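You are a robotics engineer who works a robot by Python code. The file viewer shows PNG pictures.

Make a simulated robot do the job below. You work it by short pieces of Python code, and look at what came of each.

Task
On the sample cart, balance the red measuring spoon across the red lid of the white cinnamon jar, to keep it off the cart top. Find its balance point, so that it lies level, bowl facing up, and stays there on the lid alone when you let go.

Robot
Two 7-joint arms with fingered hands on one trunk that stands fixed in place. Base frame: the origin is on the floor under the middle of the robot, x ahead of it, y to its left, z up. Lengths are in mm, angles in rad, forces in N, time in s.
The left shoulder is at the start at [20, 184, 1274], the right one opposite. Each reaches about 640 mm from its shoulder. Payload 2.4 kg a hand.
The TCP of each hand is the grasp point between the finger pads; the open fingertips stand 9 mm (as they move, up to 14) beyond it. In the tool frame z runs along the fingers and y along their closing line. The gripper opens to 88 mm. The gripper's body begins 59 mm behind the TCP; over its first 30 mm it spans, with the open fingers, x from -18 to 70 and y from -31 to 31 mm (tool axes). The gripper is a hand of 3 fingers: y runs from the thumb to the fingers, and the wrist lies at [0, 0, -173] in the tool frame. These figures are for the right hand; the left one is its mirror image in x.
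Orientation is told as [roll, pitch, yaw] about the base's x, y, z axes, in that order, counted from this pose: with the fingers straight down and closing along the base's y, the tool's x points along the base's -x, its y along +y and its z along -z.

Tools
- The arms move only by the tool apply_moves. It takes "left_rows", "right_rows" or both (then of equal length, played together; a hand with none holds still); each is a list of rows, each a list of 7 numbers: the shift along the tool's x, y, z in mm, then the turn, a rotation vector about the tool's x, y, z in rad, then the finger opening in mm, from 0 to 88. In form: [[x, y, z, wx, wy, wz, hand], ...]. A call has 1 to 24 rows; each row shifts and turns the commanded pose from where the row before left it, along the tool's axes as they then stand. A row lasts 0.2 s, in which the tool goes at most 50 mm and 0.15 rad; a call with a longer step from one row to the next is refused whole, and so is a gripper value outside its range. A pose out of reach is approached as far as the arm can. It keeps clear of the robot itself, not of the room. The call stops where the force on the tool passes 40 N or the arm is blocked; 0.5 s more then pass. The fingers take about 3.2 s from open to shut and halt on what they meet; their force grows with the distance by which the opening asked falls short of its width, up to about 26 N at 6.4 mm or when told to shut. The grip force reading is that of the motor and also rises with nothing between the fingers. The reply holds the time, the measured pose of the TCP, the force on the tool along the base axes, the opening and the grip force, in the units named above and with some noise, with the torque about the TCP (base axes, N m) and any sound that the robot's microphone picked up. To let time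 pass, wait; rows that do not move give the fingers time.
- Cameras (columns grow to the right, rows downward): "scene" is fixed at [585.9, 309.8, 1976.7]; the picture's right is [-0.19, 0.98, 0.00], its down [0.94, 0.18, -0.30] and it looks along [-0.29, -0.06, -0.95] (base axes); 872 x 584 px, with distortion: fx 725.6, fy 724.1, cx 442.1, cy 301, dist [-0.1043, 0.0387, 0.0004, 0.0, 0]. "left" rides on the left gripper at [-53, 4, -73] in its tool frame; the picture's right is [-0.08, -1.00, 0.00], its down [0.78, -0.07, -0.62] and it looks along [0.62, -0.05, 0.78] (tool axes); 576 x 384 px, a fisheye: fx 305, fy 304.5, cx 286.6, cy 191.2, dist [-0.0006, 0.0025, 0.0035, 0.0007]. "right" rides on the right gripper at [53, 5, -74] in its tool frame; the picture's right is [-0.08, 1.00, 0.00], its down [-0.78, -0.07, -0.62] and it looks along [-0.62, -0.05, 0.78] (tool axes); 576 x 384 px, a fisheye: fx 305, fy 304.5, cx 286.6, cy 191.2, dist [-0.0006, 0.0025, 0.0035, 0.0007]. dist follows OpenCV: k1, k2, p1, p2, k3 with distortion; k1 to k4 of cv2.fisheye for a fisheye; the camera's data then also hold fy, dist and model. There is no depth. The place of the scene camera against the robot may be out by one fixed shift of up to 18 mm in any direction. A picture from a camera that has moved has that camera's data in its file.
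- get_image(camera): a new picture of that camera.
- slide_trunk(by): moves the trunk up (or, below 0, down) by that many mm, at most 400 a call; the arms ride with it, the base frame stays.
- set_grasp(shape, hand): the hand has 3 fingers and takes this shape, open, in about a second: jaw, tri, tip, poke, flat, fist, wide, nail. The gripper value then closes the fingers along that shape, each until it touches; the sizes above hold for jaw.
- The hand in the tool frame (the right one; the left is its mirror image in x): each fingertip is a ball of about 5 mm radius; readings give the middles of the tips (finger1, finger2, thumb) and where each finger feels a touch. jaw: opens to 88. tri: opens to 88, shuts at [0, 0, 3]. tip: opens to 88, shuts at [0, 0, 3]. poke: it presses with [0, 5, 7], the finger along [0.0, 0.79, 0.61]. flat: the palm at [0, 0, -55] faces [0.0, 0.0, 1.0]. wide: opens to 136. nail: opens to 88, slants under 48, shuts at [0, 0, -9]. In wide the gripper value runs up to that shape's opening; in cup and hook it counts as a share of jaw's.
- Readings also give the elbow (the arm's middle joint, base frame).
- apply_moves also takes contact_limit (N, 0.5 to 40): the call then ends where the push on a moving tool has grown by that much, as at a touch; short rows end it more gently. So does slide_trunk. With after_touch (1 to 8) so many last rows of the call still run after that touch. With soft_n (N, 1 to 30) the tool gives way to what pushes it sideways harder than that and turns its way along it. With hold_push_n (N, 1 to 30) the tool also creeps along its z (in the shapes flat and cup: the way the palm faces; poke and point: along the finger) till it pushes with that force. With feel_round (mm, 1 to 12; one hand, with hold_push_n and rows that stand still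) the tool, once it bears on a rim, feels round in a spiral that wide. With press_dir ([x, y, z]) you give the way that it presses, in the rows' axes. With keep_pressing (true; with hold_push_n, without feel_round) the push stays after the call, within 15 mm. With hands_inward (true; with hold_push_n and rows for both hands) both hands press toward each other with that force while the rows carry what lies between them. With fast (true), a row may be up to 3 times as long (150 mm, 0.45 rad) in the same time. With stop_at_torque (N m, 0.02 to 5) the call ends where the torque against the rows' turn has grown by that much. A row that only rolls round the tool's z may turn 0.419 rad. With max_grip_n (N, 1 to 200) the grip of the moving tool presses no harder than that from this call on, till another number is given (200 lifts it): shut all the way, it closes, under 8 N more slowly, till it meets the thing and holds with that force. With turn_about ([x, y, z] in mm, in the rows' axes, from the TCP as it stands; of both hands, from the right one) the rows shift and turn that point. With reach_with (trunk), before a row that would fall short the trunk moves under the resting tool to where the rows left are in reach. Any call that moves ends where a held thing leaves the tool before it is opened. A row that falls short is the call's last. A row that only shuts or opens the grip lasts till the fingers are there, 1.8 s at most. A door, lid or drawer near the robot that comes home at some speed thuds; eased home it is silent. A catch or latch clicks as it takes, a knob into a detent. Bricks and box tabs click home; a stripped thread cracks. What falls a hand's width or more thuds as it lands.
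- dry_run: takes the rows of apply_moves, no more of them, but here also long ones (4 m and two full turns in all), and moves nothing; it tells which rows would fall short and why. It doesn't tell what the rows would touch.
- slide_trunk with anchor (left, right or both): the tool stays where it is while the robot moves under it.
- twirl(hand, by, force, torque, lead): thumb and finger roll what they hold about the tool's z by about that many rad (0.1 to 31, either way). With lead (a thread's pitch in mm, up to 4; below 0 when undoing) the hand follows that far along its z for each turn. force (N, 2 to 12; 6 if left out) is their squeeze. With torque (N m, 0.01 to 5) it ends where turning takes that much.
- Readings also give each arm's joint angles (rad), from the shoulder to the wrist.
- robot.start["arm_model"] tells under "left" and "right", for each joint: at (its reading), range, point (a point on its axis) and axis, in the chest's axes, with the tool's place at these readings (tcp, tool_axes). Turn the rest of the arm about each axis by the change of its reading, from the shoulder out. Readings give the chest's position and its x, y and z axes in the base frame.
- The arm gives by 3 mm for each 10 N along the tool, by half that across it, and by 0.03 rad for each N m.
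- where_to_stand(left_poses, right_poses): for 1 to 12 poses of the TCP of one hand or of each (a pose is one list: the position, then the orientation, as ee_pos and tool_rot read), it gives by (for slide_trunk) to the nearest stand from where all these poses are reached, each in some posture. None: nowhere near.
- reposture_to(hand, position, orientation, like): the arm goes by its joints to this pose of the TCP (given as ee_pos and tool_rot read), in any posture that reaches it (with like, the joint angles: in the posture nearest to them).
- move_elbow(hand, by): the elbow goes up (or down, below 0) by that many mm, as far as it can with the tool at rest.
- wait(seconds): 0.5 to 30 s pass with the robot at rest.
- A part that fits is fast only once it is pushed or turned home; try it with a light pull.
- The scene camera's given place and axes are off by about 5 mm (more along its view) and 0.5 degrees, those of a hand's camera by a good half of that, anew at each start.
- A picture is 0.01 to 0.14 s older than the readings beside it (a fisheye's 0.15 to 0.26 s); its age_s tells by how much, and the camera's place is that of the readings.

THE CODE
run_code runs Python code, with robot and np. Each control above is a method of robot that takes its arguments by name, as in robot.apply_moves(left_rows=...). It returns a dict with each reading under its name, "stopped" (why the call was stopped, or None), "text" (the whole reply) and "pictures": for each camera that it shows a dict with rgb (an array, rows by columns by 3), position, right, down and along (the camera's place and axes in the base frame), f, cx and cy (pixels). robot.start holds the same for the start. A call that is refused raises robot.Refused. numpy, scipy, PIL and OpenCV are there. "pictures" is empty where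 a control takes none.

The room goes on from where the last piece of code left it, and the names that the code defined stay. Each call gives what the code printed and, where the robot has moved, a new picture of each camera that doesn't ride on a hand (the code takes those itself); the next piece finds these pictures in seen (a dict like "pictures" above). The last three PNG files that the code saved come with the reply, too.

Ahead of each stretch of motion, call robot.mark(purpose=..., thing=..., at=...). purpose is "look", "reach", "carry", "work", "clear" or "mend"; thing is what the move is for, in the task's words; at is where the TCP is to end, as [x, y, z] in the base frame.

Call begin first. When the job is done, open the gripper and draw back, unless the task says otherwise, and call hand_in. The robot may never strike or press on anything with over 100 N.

Request:
begin()

```text
The code runs in /workdir/runs/start0.
time: 0.0
left_ee_pos: [270.0, 361.4, 1405.4]
left_tool_rot: [-0.001, 0.0, -0.001]
left_wrist_force: [1.8, -0.3, 0.0]
left_torque: [0.02, 0.01, 0.01]
left_width: 87.9
left_finger_force: 0.0
left_shape: jaw
left_fingertips: [[-8.2, 49.4, 3.2], [7.7, 48.1, 3.5], [0.8, -49.9, 2.9]]
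left_joint angles: [2.784, 0.086, -0.846, 0.96, 0.222, -1.871, 0.808]
left_elbow: [118.8, 225.2, 1490.8]
right_ee_pos: [355.5, 1.1, 1349.2]
right_tool_rot: [0.0, 0.0, 0.0]
right_wrist_force: [0.0, -0.5, 0.2]
right_torque: [-0.02, 0.03, -0.03]
right_width: 88.0
right_finger_force: 0.0
right_shape: jaw
right_fingertips: [[8.5, 48.7, 4.2], [-7.7, 49.8, 4.4], [-0.3, -50.2, 3.3]]
right_joint angles: [2.354, -0.188, 1.04, 0.557, 2.525, 1.916, 2.272]
right_elbow: [192.9, -118.7, 1427.2]
trunk travel left (down, up): [-487.0, 343.0]
chest position: [0.3, 0.1, 1273.1]
chest axes: [[1.0, 0.0, -0.0002], [0.0, 1.0, -0.0001], [0.0002, 0.0001, 1.0]]
at 0 s; pictures: scene
```

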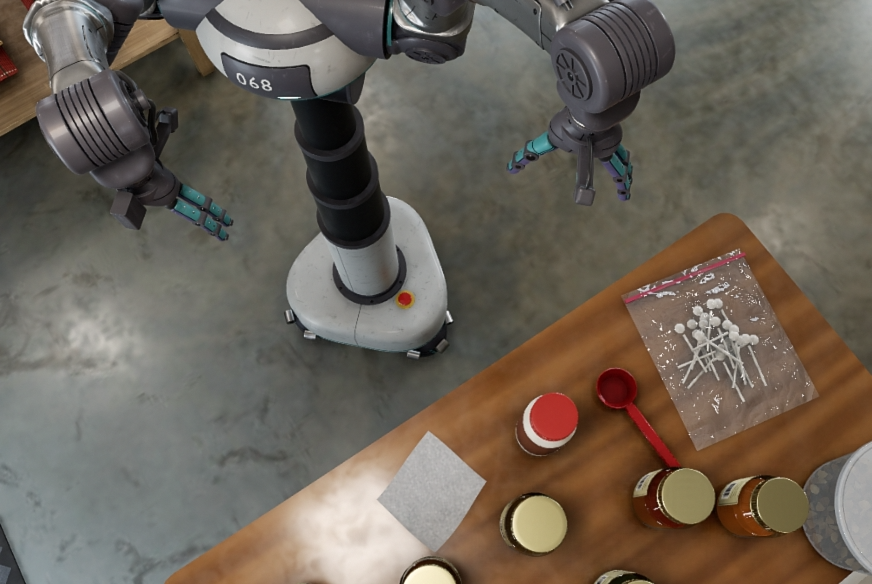

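```python
from PIL import Image
import cv2, json
print({k:v for k,v in robot.start.items() if k not in('pictures','text')})
P={}
for c in ['scene','left','right']:
    r=robot.get_image(camera=c)
    p=r['pictures'][c]; P[c]=p
    print(c,{k:v for k,v in p.items() if k!='rgb'})
Image.fromarray(P['left']['rgb']).resize((1152,768),Image.LANCZOS).save('l.png')
Image.fromarray(P['right']['rgb']).resize((1152,768),Image.LANCZOS).save('r.png')
Image.fromarray(P['scene']['rgb'][340:560,480:760]).resize((1400,1100),Image.BICUBIC).save('s.png')
```

```text
{'stopped': None, 'time': 0.0, 'left_ee_pos': [270.0, 361.4, 1405.4], 'left_tool_rot': [-0.001, 0.0, -0.001], 'left_wrist_force': [1.8, -0.3, 0.0], 'left_torque': [0.02, 0.01, 0.01], 'left_width': 87.9, 'left_finger_force': 0.0, 'left_shape': 'jaw', 'left_fingertips': [[-8.2, 49.4, 3.2], [7.7, 48.1, 3.5], [0.8, -49.9, 2.9]], 'left_joint angles': [2.784, 0.086, -0.846, 0.96, 0.222, -1.871, 0.808], 'left_elbow': [118.8, 225.2, 1490.8], 'right_ee_pos': [355.5, 1.1, 1349.2], 'right_tool_rot': [0.0, 0.0, 0.0], 'right_wrist_force': [0.0, -0.5, 0.2], 'right_torque': [-0.02, 0.03, -0.03], 'right_width': 88.0, 'right_finger_force': 0.0, 'right_shape': 'jaw', 'right_fingertips': [[8.5, 48.7, 4.2], [-7.7, 49.8, 4.4], [-0.3, -50.2, 3.3]], 'right_joint angles': [2.354, -0.188, 1.04, 0.557, 2.525, 1.916, 2.272], 'right_elbow': [192.9, -118.7, 1427.2], 'trunk travel left (down, up)': [-487.0, 343.0], 'chest position': [0.3, 0.1, 1273.1], 'chest axes': [[1.0, 0.0, -0.0002], [0.0, 1.0, -0.0001], [0.0002, 0.0001, 1.0]], 'arm_model': {'left': {'at': [2.78345, 0.0857, -0.84666, 0.95976, 0.22113, -1.87099, 0.80739], 'range': [[-1.15192, 2.96706], [-0.40143, 2.56563], [-2.56563, 2.56563], [0.03491, 2.51327], [-2.86234, 2.86234], [-2.00713, 2.00713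], [-3.00197, 3.00197]], 'point': [[19.7, 123.0, 0.2], [19.7, 184.2, 0.3], [44.8, 190.3, 67.2], [118.9, 224.2, 215.8], [166.1, 261.5, 261.2], [269.8, 360.6, 305.6], [269.8, 360.6, 250.6]], 'axis': [[0.0, -1.0, -0.0001], [-0.9366, 0.0, 0.3504], [-0.3491, -0.0855, -0.9332], [-0.7214, 0.6601, 0.2094], [-0.6901, -0.6603, -0.2961], [0.6913, -0.7225, 0.0], [-0.0003, -0.0002, 1.0]], 'slides': [False, False, False, False, False, False, False], 'tcp': [269.8, 360.6, 132.5], 'tool_axes': [[-1.0, 0.0001, -0.0003], [0.0001, 1.0, 0.0002], [0.0003, 0.0002, -1.0]]}, 'right': {'at': [2.35497, -0.18867, 1.04004, 0.55728, 2.52584, 1.91637, 2.27224], 'range': [[-1.15192, 2.96706], [-0.40143, 2.56563], [-2.56563, 2.56563], [0.03491, 2.51327], [-2.86234, 2.86234], [-2.00713, 2.00713], [-3.00197, 3.00197]], 'point': [[19.7, -123.3, 0.2], [19.7, -184.5, 0.2], [69.6, -171.0, 50.0], [192.4, -117.4, 153.8], [247.4, -90.8, 197.9], [355.3, 0.4, 248.8], [355.3, 0.4, 193.8]], 'axis': [[0.0, -1.0, -0.0001], [0.7064, 0.0001, -0.7078], [0.6952, 0.1875, 0.6939], [-0.6764, 0.4971, 0.5434], [0.7186, 0.6072, 0.339], [-0.6454, 0.7638, 0.0001], [0.0001, 0.0003, -1.0]], 'slides': [False, False, False, False, False, False, False], 'tcp': [355.3, 0.4, 75.7], 'tool_axes': [[-1.0, -0.0002, -0.0001], [-0.0002, 1.0, 0.0003], [0.0001, 0.0003, -1.0]]}}}
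scene {'position': array([ 585.9,  309.8, 1976.7]), 'right': array([-0.1937,  0.9811,  0.    ]), 'down': array([ 0.9362,  0.1849, -0.299 ]), 'along': array([-0.2934, -0.0579, -0.9542]), 'f': 725.6, 'cx': 442.1, 'cy': 301.0, 'fy': 724.1, 'dist': array([-0.1043,  0.0387,  0.0004,  0.    ,  0.    ]), 'model': 'radial', 'age_s': 0.078}
left {'position': array([ 323. ,  364.1, 1478.4]), 'right': array([ 0.0841, -0.9965, -0.001 ]), 'down': array([-0.7808, -0.0666,  0.6212]), 'along': array([-0.6191, -0.0514, -0.7836]), 'f': 305.0, 'cx': 286.6, 'cy': 191.2, 'fy': 304.5, 'dist': array([-0.0006,  0.0025,  0.0035,  0.0007]), 'model': 'fisheye', 'age_s': 0.237}
right {'position': array([ 302. ,    6. , 1423.9]), 'right': array([8.540e-02, 9.963e-01, 6.000e-04]), 'down': array([ 0.7803, -0.0673,  0.6218]), 'along': array([ 0.6196, -0.0526, -0.7831]), 'f': 305.0, 'cx': 286.6, 'cy': 191.2, 'fy': 304.5, 'dist': array([-0.0006,  0.0025,  0.0035,  0.0007]), 'model': 'fisheye', 'age_s': 0.244}
at 0 s; pictures: l.png, r.png, s.png
```

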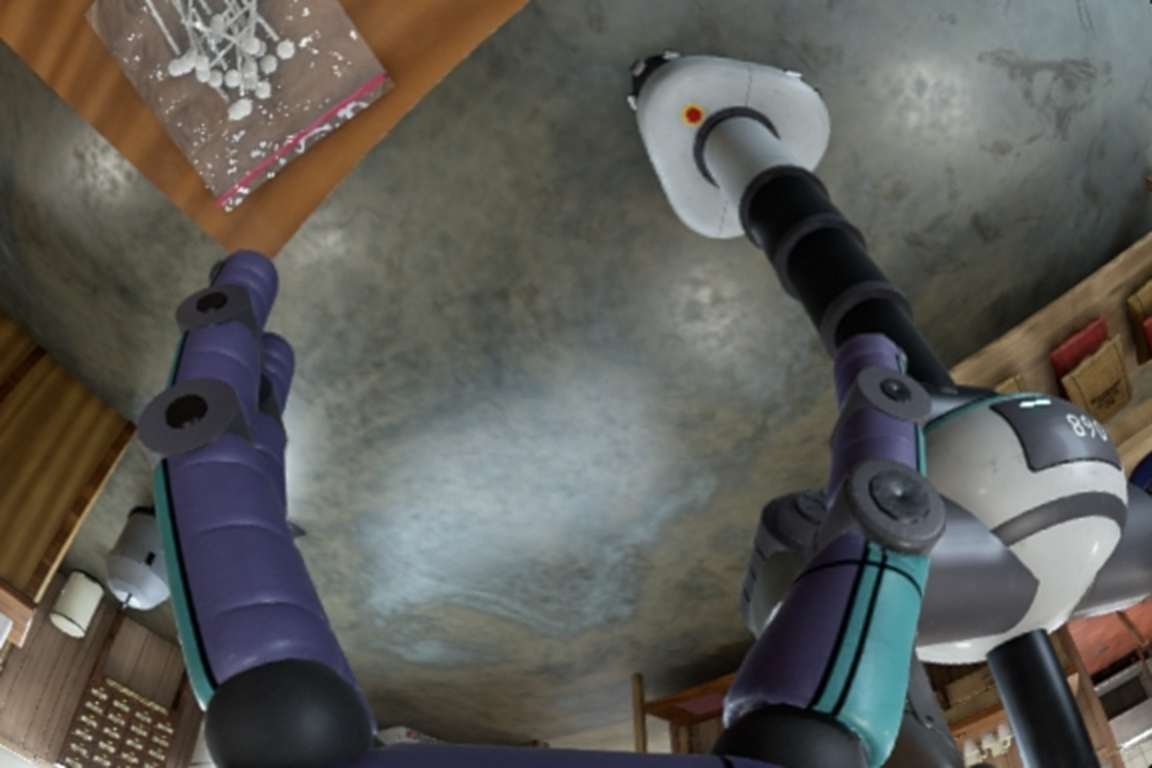

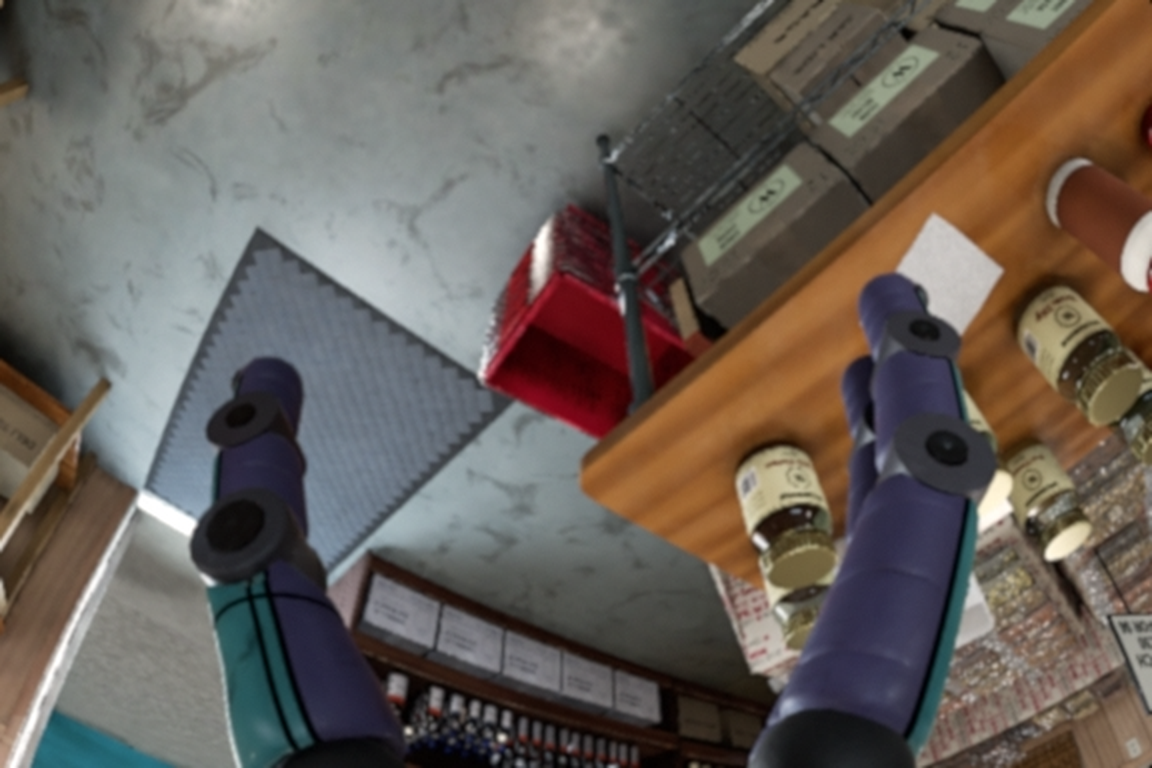

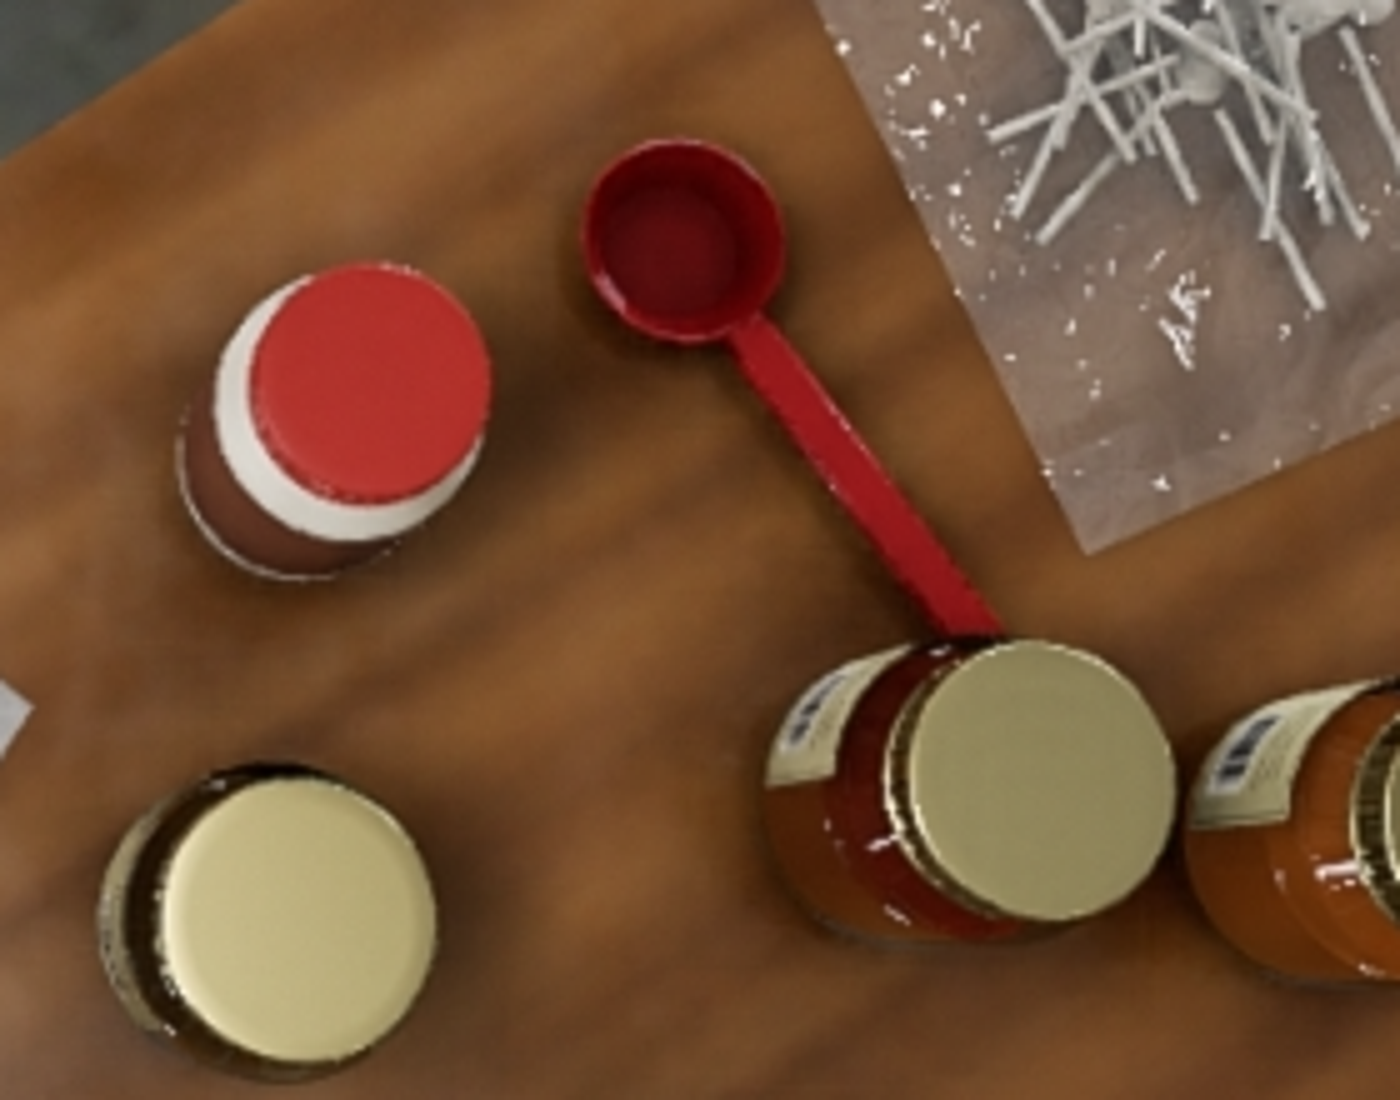

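```python
from scipy.spatial.transform import Rotation as Rot
from scipy.optimize import least_squares
def Kof(p): return np.array([[p['f'],0,p['cx']],[0,p.get('fy',p['f']),p['cy']],[0,0,1.]])
def Rof(p): return np.array([p['right'],p['down'],p['along']],float)
def ray(p,uv):
    pt=np.array([[uv]],float)
    if p['model']=='fisheye':
        x=(uv[0]-p['cx'])/p['f']; y=(uv[1]-p['cy'])/p['fy']; td=np.hypot(x,y); k=p['dist']; t=td
        for i in range(20): t=td/(1+k[0]*t**2+k[1]*t**4+k[2]*t**6+k[3]*t**8)
        d=np.array([x/td*np.sin(t),y/td*np.sin(t),np.cos(t)])
    else:
        u=cv2.undistortPoints(pt,Kof(p),np.array(p['dist'],float))[0,0]; d=np.array([u[0],u[1],1.])
    d=Rof(p).T@d
    return np.array(p['position'],float),d/np.linalg.norm(d)
def proj(p,X):
    X=np.atleast_2d(np.array(X,float)); c=(X-p['position'])@Rof(p).T
    k=p['dist']
    if p['model']=='fisheye':
        r=np.hypot(c[:,0],c[:,1]); t=np.arctan2(r,c[:,2]); td=t*(1+k[0]*t**2+k[1]*t**4+k[2]*t**6+k[3]*t**8)
        x=c[:,0]/r*td; y=c[:,1]/r*td
    else:
        a=c[:,0]/c[:,2]; b=c[:,1]/c[:,2]; r2=a*a+b*b; s=1+k[0]*r2+k[1]*r2*r2+k[4]*r2**3
        x=a*s+2*k[2]*a*b+k[3]*(r2+2*a*a); y=b*s+k[2]*(r2+2*b*b)+2*k[3]*a*b
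    return np.stack([p['f']*x+p['cx'],p['fy']*y+p['cy']],1)
def onz(p,uv,z):
    o,d=ray(p,uv); return o+d*(z-o[2])/d[2]
def tri(*obs):
    A=np.zeros((3,3));b=np.zeros(3);rs=[]
    for p,uv in obs:
        o,d=ray(p,uv);M=np.eye(3)-np.outer(d,d);A+=M;b+=M@o;rs.append((o,M))
    X=np.linalg.solve(A,b);return X.round(1),[round(float(np.linalg.norm(M@(X-o))),1) for o,M in rs]
def crop(p,x0,y0,x1,y1,s,name,step=10):
    im=cv2.resize(p['rgb'][y0:y1,x0:x1],None,fx=s,fy=s,interpolation=cv2.INTER_CUBIC).copy()
    for x in range((x0//step+1)*step,x1,step):
        X=int((x-x0+.5)*s); cv2.line(im,(X,0),(X,8),(255,255,0),1); cv2.putText(im,str(x),(X-12,20),0,.4,(255,255,0),1)
    for y in range((y0//step+1)*step,y1,step):
        Y=int((y-y0+.5)*s); cv2.line(im,(0,Y),(8,Y),(255,255,0),1); cv2.putText(im,str(y),(10,Y+4),0,.4,(255,255,0),1)
    Image.fromarray(im).save(name); return im
S,L,Rr=P['scene'],P['left'],P['right']
print(tri((S,(429,431)),(Rr,(466.7,106))))
print(tri((S,(486.5,481.5)),(Rr,(501.3,135.3))))
print(tri((S,(745,254.5)),(L,(108.7,101))))
print(tri((S,(625,302)),(L,(192.7,37.5))))
crop(Rr,476,40,576,180,7,'r.png')
crop(L,30,0,230,130,6,'l.png')
crop(S,610,230,830,460,5,'s.png')
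```

```text
(array([ 471.7,  270. , 1028.3]), [0.1, 0.1])
(array([ 521.6,  354.4, 1032.3]), [0.5, 0.5])
(array([ 134.7,  667.8, 1013.2]), [0.6, 0.6])
(array([ 239.3,  503.7, 1006. ]), [0.7, 0.7])
at 0 s; pictures: r.png, l.png, s.png
```

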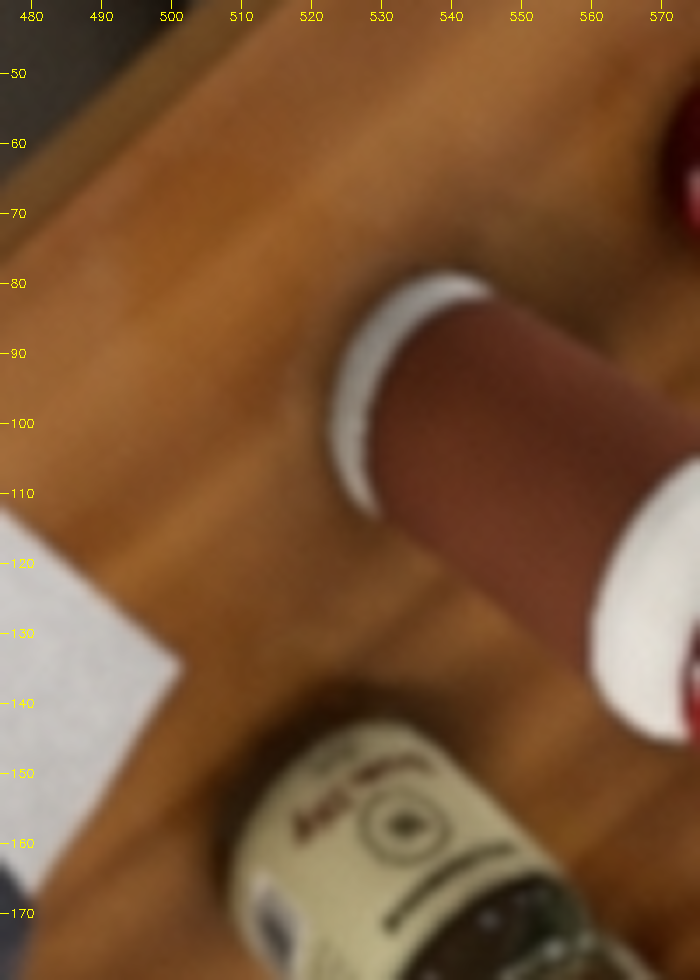

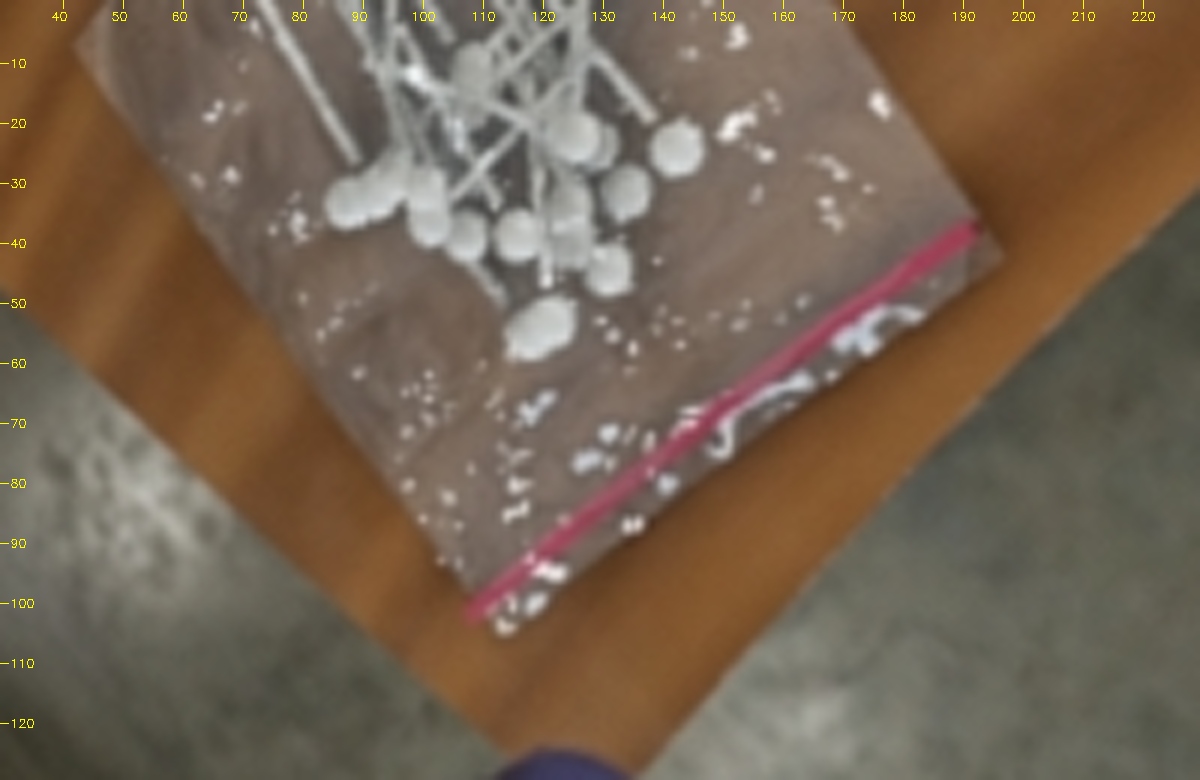

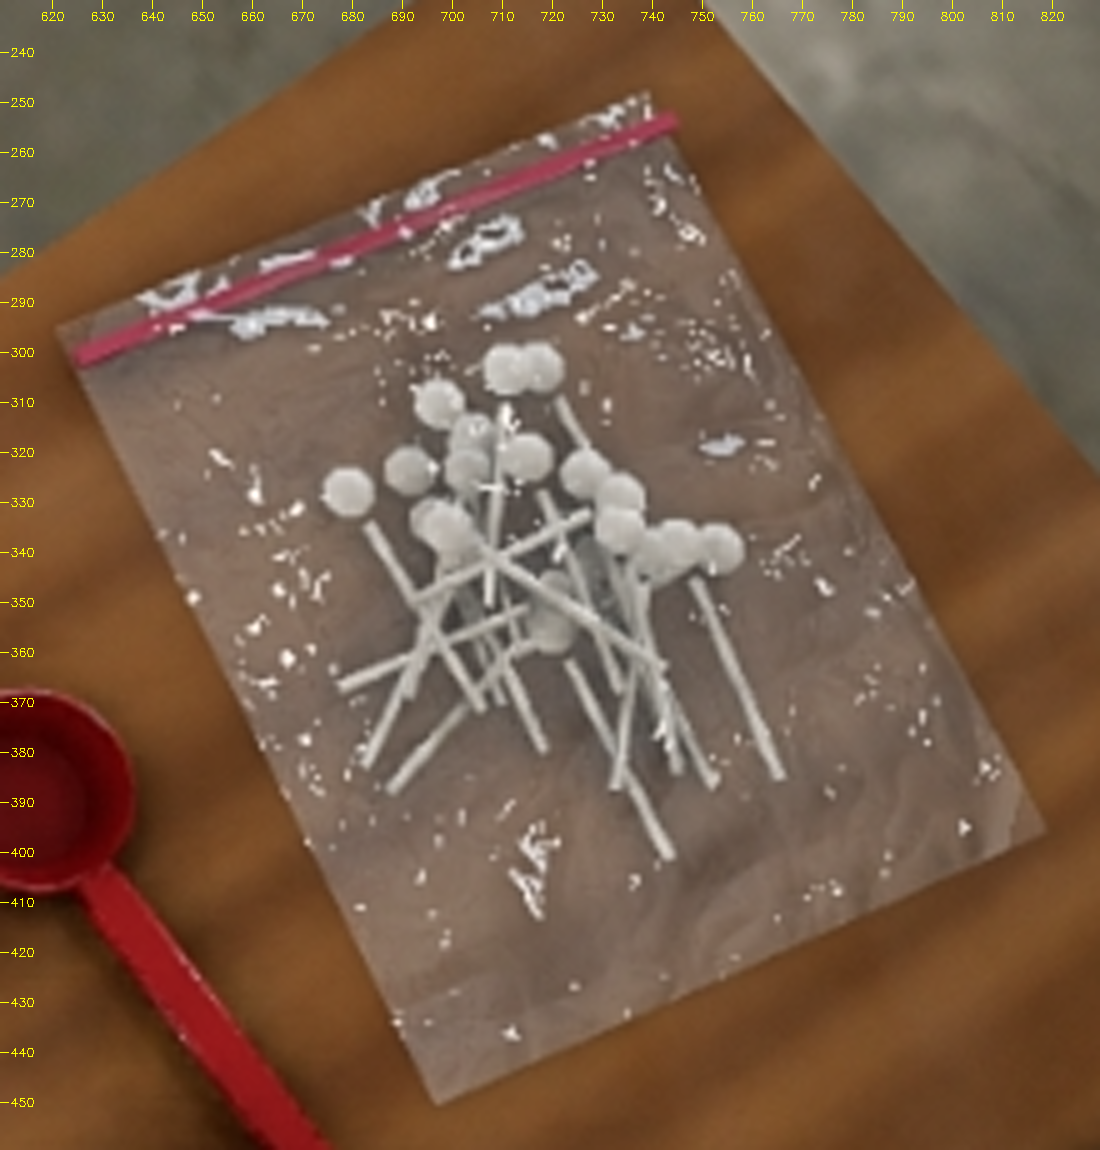

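```python
R0=np.diag([-1.,1,-1])
def Rtool(rpy): return Rot.from_euler('xyz',rpy).as_matrix()@R0
def rpyof(R): return Rot.from_matrix(R@R0.T).as_euler('xyz')
st=robot.start
tips={}
for h in ['left','right']:
    T=np.array(st[h+'_ee_pos'])+np.array(st[h+'_fingertips'])@Rtool(st[h+'_tool_rot']).T
    tips[h]=T; print(h,T,proj(S,T))
def avg(cam,n=6):
    ps=[robot.get_image(camera=cam)['pictures'][cam] for i in range(n)]
    p=dict(ps[-1]); p['rgb']=np.mean([q['rgb'] for q in ps],0).round().astype(np.uint8)
    for k in ['position','right','down','along']: p[k]=np.mean([q[k] for q in ps],0)
    return p
S=avg('scene'); S0=S
crop(S,490,130,650,220,8,'l.png'); crop(S,160,170,260,260,8,'r.png')
crop(S,580,350,730,500,7,'s.png')
for z in [1020,1040]:
  print(z,[onz(S,uv,z).round() for uv in [(616.5,387.5),(629,406),(674,466)]])
for z in [1120,1140]:
  print(z,[onz(S,uv,z).round() for uv in [(554,415.5),(688,495.5),(783,505),(540,524)]])
```

```text
left [[ 278.24939267  410.7885506  1402.15060161]
 [ 262.34810032  409.5041519  1401.85190176]
 [ 269.15009753  311.4979499  1402.54990144]] [[622.46855927 190.35464732]
 [622.9572676  174.40765277]
 [513.11406596 160.94823164]]
right [[ 347.    49.8 1345. ]
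 [ 363.2   50.9 1344.8]
 [ 355.8  -49.1 1345.9]] [[224.2241924  214.75893813]
 [220.54673435 230.33663149]
 [125.53717302 205.35849518]]
1020 [array([ 366.,  505., 1020.]), array([ 388.,  525., 1020.]), array([ 455.,  593., 1020.])]
1040 [array([ 371.,  501., 1040.]), array([ 392.,  520., 1040.]), array([ 458.,  587., 1040.])]
1120 [array([ 437.,  415., 1120.]), array([ 500.,  584., 1120.]), array([ 491.,  697., 1120.]), array([ 563.,  419., 1120.])]
1140 [array([ 440.,  413., 1140.]), array([ 502.,  577., 1140.]), array([ 493.,  688., 1140.]), array([ 563.,  417., 1140.])]
at 0 s; pictures: l.png, r.png, s.png
```

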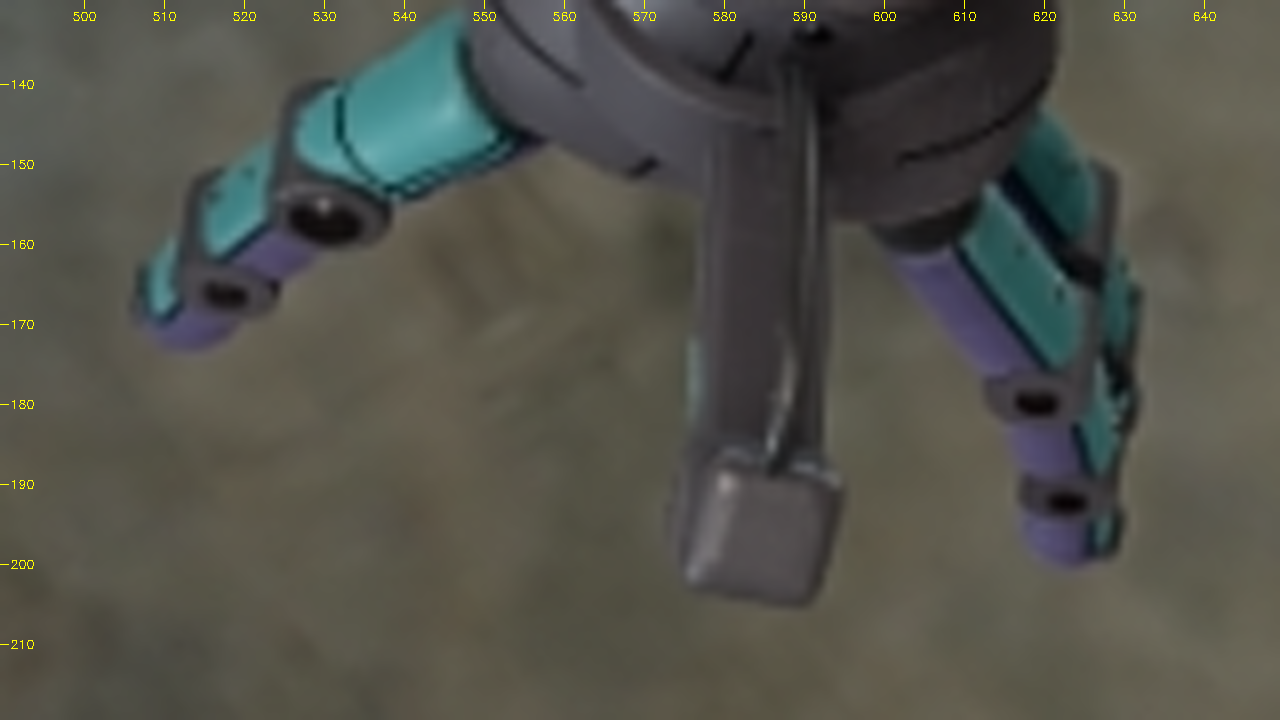

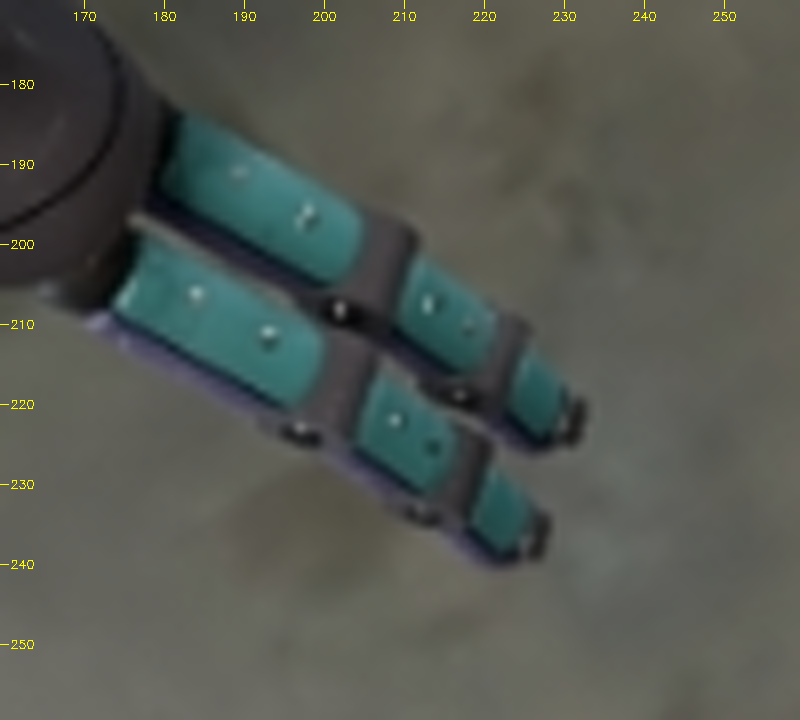

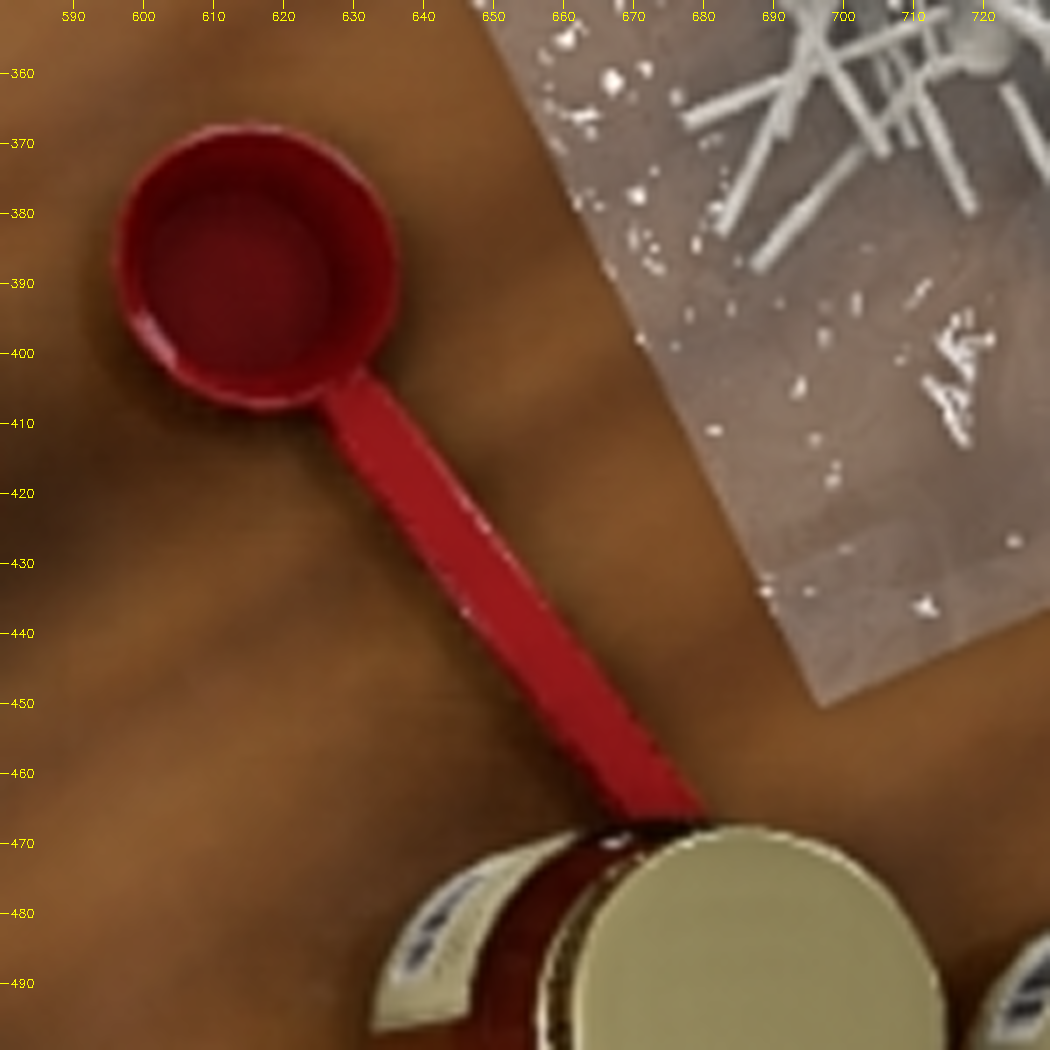

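```python
def Rlean(yaw,lean):  # degrees; fingers lean outward along the yaw direction
    return Rot.from_euler('z',yaw,degrees=True).as_matrix()@Rot.from_euler('y',-lean,degrees=True).as_matrix()@R0
last=robot.start
def pose(r=None,h='left'):
    r=r or last; return np.array(r[h+'_ee_pos'],float),Rtool(r[h+'_tool_rot'])
def seg(p0,Ra,p1,Rb,w0,w1,n,ease=True):
    rv=Rot.from_matrix(Ra.T@Rb).as_rotvec(); rows=[]; pp,Rp=np.array(p0,float),Ra
    for i in range(1,n+1):
        s=i/n
        if ease: s=0.5*s+0.5*(3*s*s-2*s**3)
        p=np.array(p0)+(np.array(p1)-np.array(p0))*s; R=Ra@Rot.from_rotvec(rv*s).as_matrix()
        rows.append([*map(float,Rp.T@(p-pp)),*map(float,Rot.from_matrix(Rp.T@R).as_rotvec()),float(w0+(w1-w0)*i/n)]); pp,Rp=p,R
    return rows
def show(r,h='left'):
    print('stopped',r['stopped'],'t',r['time'])
    for k,v in r.items():
        if k.startswith(h) or k in('chest position',) or 'sound' in k: print(' ',k,v)
p0,Ra=pose()
A=np.array([350,480,1225.]);RA=Rlean(45,35)
rows=seg(p0,Ra,A,RA,88,88,12)
print(robot.dry_run(left_rows=rows)['text'])
for G,l in [((365,500,1035),10),((365,500,1035),15),((365,500,1035),20),((400,535,1035),25),((400,535,1035),30)]:
    print(G,l,robot.dry_run(left_rows=rows+seg(A,RA,G,Rlean(45,l),88,88,8))['text'])
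```

```text
every row is in reach
left fingertips at the last pose, as now bent (base frame): [[321.0, 520.0, 1228.0], [312.0, 511.0, 1219.0], [387.0, 445.0, 1223.0]]
(365, 500, 1035) 10 every row is in reach
left fingertips at the last pose, as now bent (base frame): [[336.0, 540.0, 1034.0], [325.0, 529.0, 1032.0], [401.0, 465.0, 1033.0]]
(365, 500, 1035) 15 every row is in reach
left fingertips at the last pose, as now bent (base frame): [[336.0, 540.0, 1035.0], [326.0, 529.0, 1031.0], [401.0, 465.0, 1033.0]]
(365, 500, 1035) 20 every row is in reach
left fingertips at the last pose, as now bent (base frame): [[337.0, 540.0, 1036.0], [326.0, 530.0, 1030.0], [401.0, 465.0, 1033.0]]
(400, 535, 1035) 25 every row is in reach
left fingertips at the last pose, as now bent (base frame): [[371.0, 575.0, 1036.0], [361.0, 565.0, 1030.0], [436.0, 500.0, 1033.0]]
(400, 535, 1035) 30 every row is in reach
left fingertips at the last pose, as now bent (base frame): [[371.0, 575.0, 1037.0], [361.0, 565.0, 1029.0], [436.0, 500.0, 1033.0]]
at 0 s; pictures: scene
```

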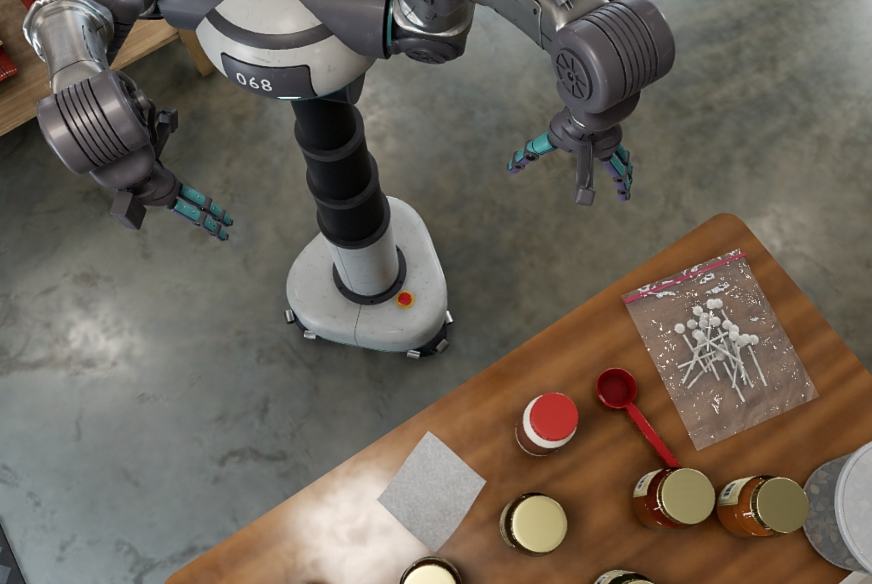

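```python
p0,Ra=pose()
camR_t=Rof(L)@Ra; camp_t=np.array([-53,3.5,-73.])
def fakecam(p,R):
    q=dict(L); q['position']=np.array(p)+R@camp_t; M=camR_t@R.T; q['right'],q['down'],q['along']=M; return q
pts=[(365,500,1040),(470,603,1030),(434,411,1135),(434,411,1022)]
for p,l in [((350,480,1225),35),((335,465,1235),38),((335,455,1240),40),((360,495,1150),35),((355,490,1130),20)]:
    print(p,l,proj(fakecam(p,Rlean(45,l)),pts).round().tolist())
```

```text
(350, 480, 1225) 35 [[274.0, 147.0], [287.0, 9.0], [442.0, 173.0], [384.0, 172.0]]
(335, 465, 1235) 38 [[275.0, 137.0], [286.0, 10.0], [435.0, 150.0], [380.0, 163.0]]
(335, 455, 1240) 40 [[267.0, 137.0], [280.0, 16.0], [422.0, 145.0], [372.0, 163.0]]
(360, 495, 1150) 35 [[278.0, 165.0], [294.0, -18.0], [523.0, 213.0], [419.0, 195.0]]
(355, 490, 1130) 20 [[283.0, 112.0], [303.0, -99.0], [556.0, 204.0], [437.0, 149.0]]
at 0 s; pictures: none, as the robot has not moved
```

```python
A=np.array([335,455,1235.]);RA=Rlean(45,42)
robot.mark(purpose='reach',thing='red measuring spoon',at=A.tolist())
last=robot.apply_moves(left_rows=seg(p0,Ra,A,RA,88,88,11)); show(last)
import time; time.sleep(0.4)
robot.get_image(camera='left')
L1=avg('left'); print({k:v for k,v in L1.items() if k!='rgb'})
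Image.fromarray(L1['rgb']).resize((1152,768),Image.LANCZOS).save('l.png')
crop(L1,220,0,470,200,5,'r.png');
```

```text
stopped None t 2.7
  left_ee_pos [336.1, 454.7, 1235.6]
  left_tool_rot [-0.001, -0.731, 0.791]
  left_wrist_force [0.9, -0.3, 0.3]
  left_torque [-0.02, -0.01, -0.04]
  left_width 87.9
  left_finger_force 0.1
  left_shape jaw
  left_fingertips [[-8.2, 49.4, 3.2], [7.7, 48.1, 3.5], [0.8, -49.9, 2.9]]
  left_joint angles [2.704, 0.086, -0.78, 1.88, 0.838, -0.213, 0.937]
  left_elbow [139.8, 223.9, 1482.2]
  left joints allow a turn about the tool's z of [5.76, -2.443]
  chest position [0.3, 0.1, 1273.4]
{'position': array([ 325.5,  450.5, 1326.6]), 'right': array([ 0.7519, -0.6567,  0.0575]), 'down': array([-0.654 , -0.7541, -0.0599]), 'along': array([ 0.0827,  0.0074, -0.9966]), 'f': 305.0, 'cx': 286.6, 'cy': 191.2, 'fy': 304.5, 'dist': array([-0.0006,  0.0025,  0.0035,  0.0007]), 'model': 'fisheye', 'age_s': 0.211}
at 3 s; pictures: scene, l.png, r.png
```

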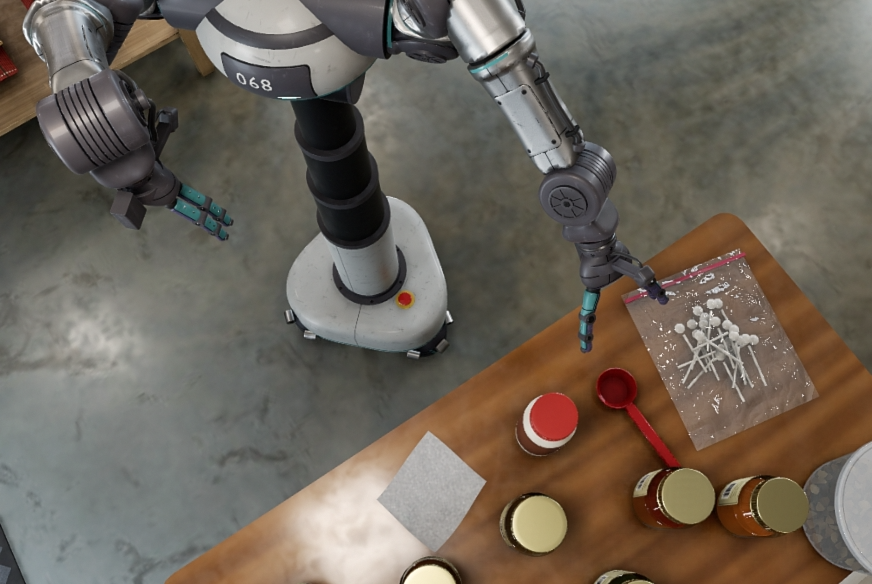

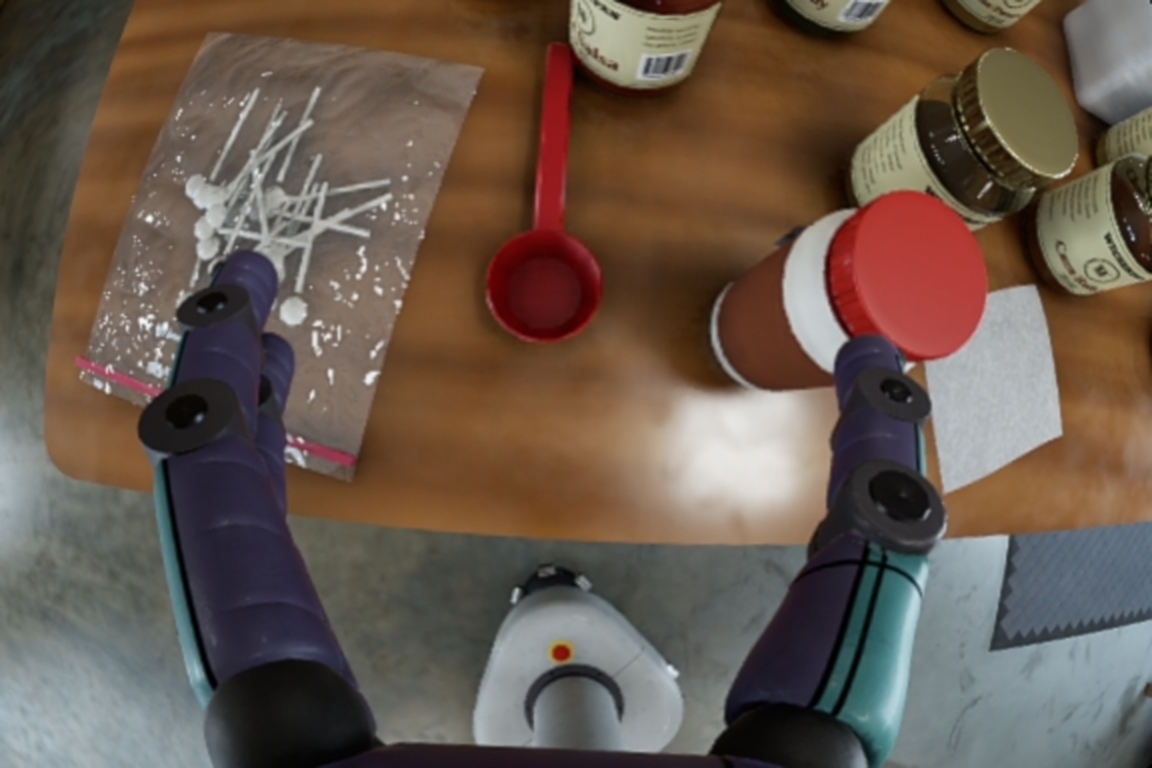

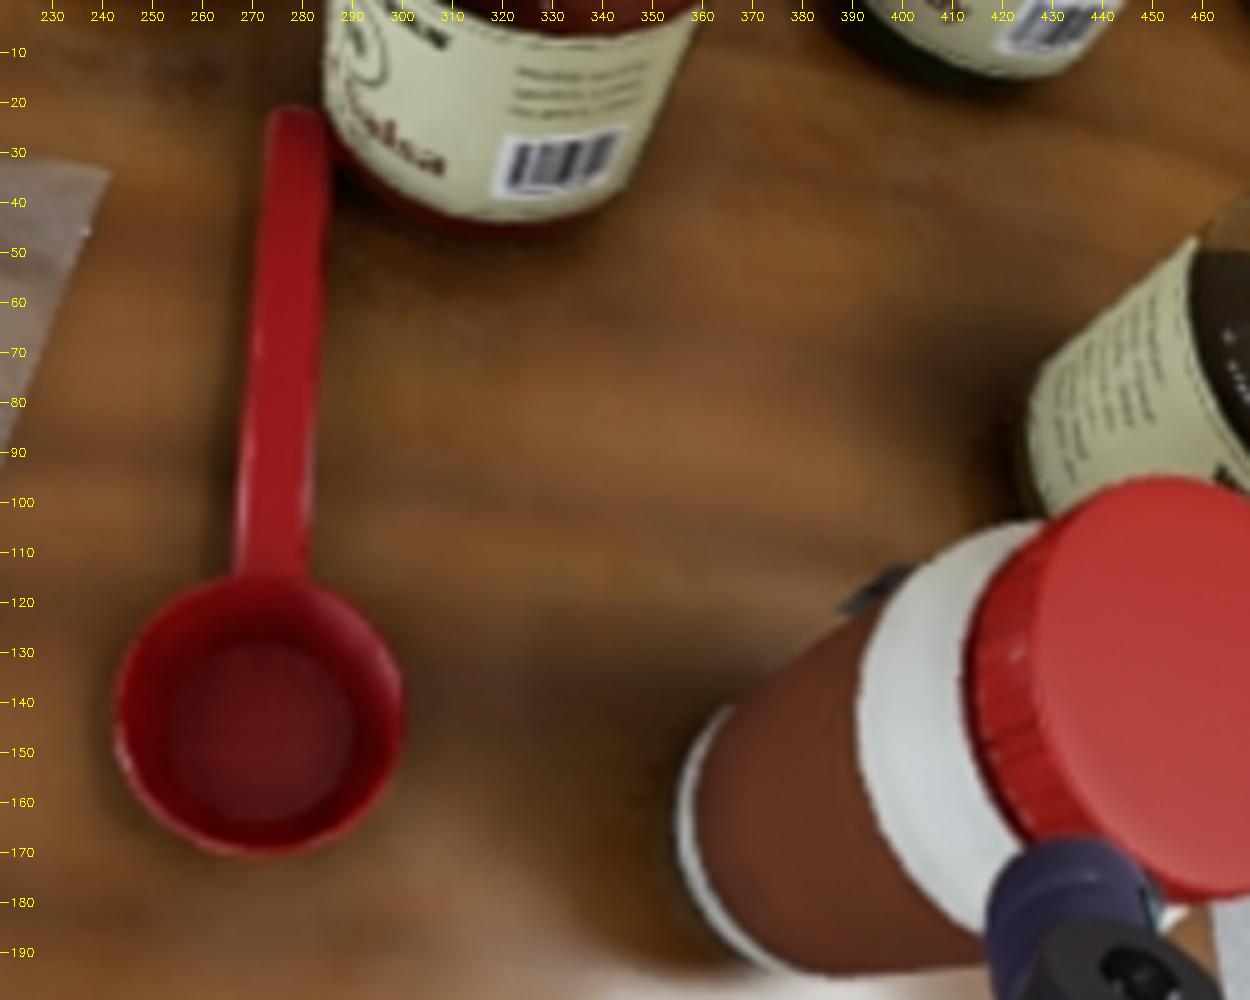

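```python
S1=avg('scene')
a=crop(L1,20,0,260,260,4,'l.png',20)
b=crop(L1,400,80,576,260,5,'r.png')
c=crop(S1,360,270,680,560,4,'s.png',20)
```

```text
at 3 s; pictures: l.png, r.png, s.png
```

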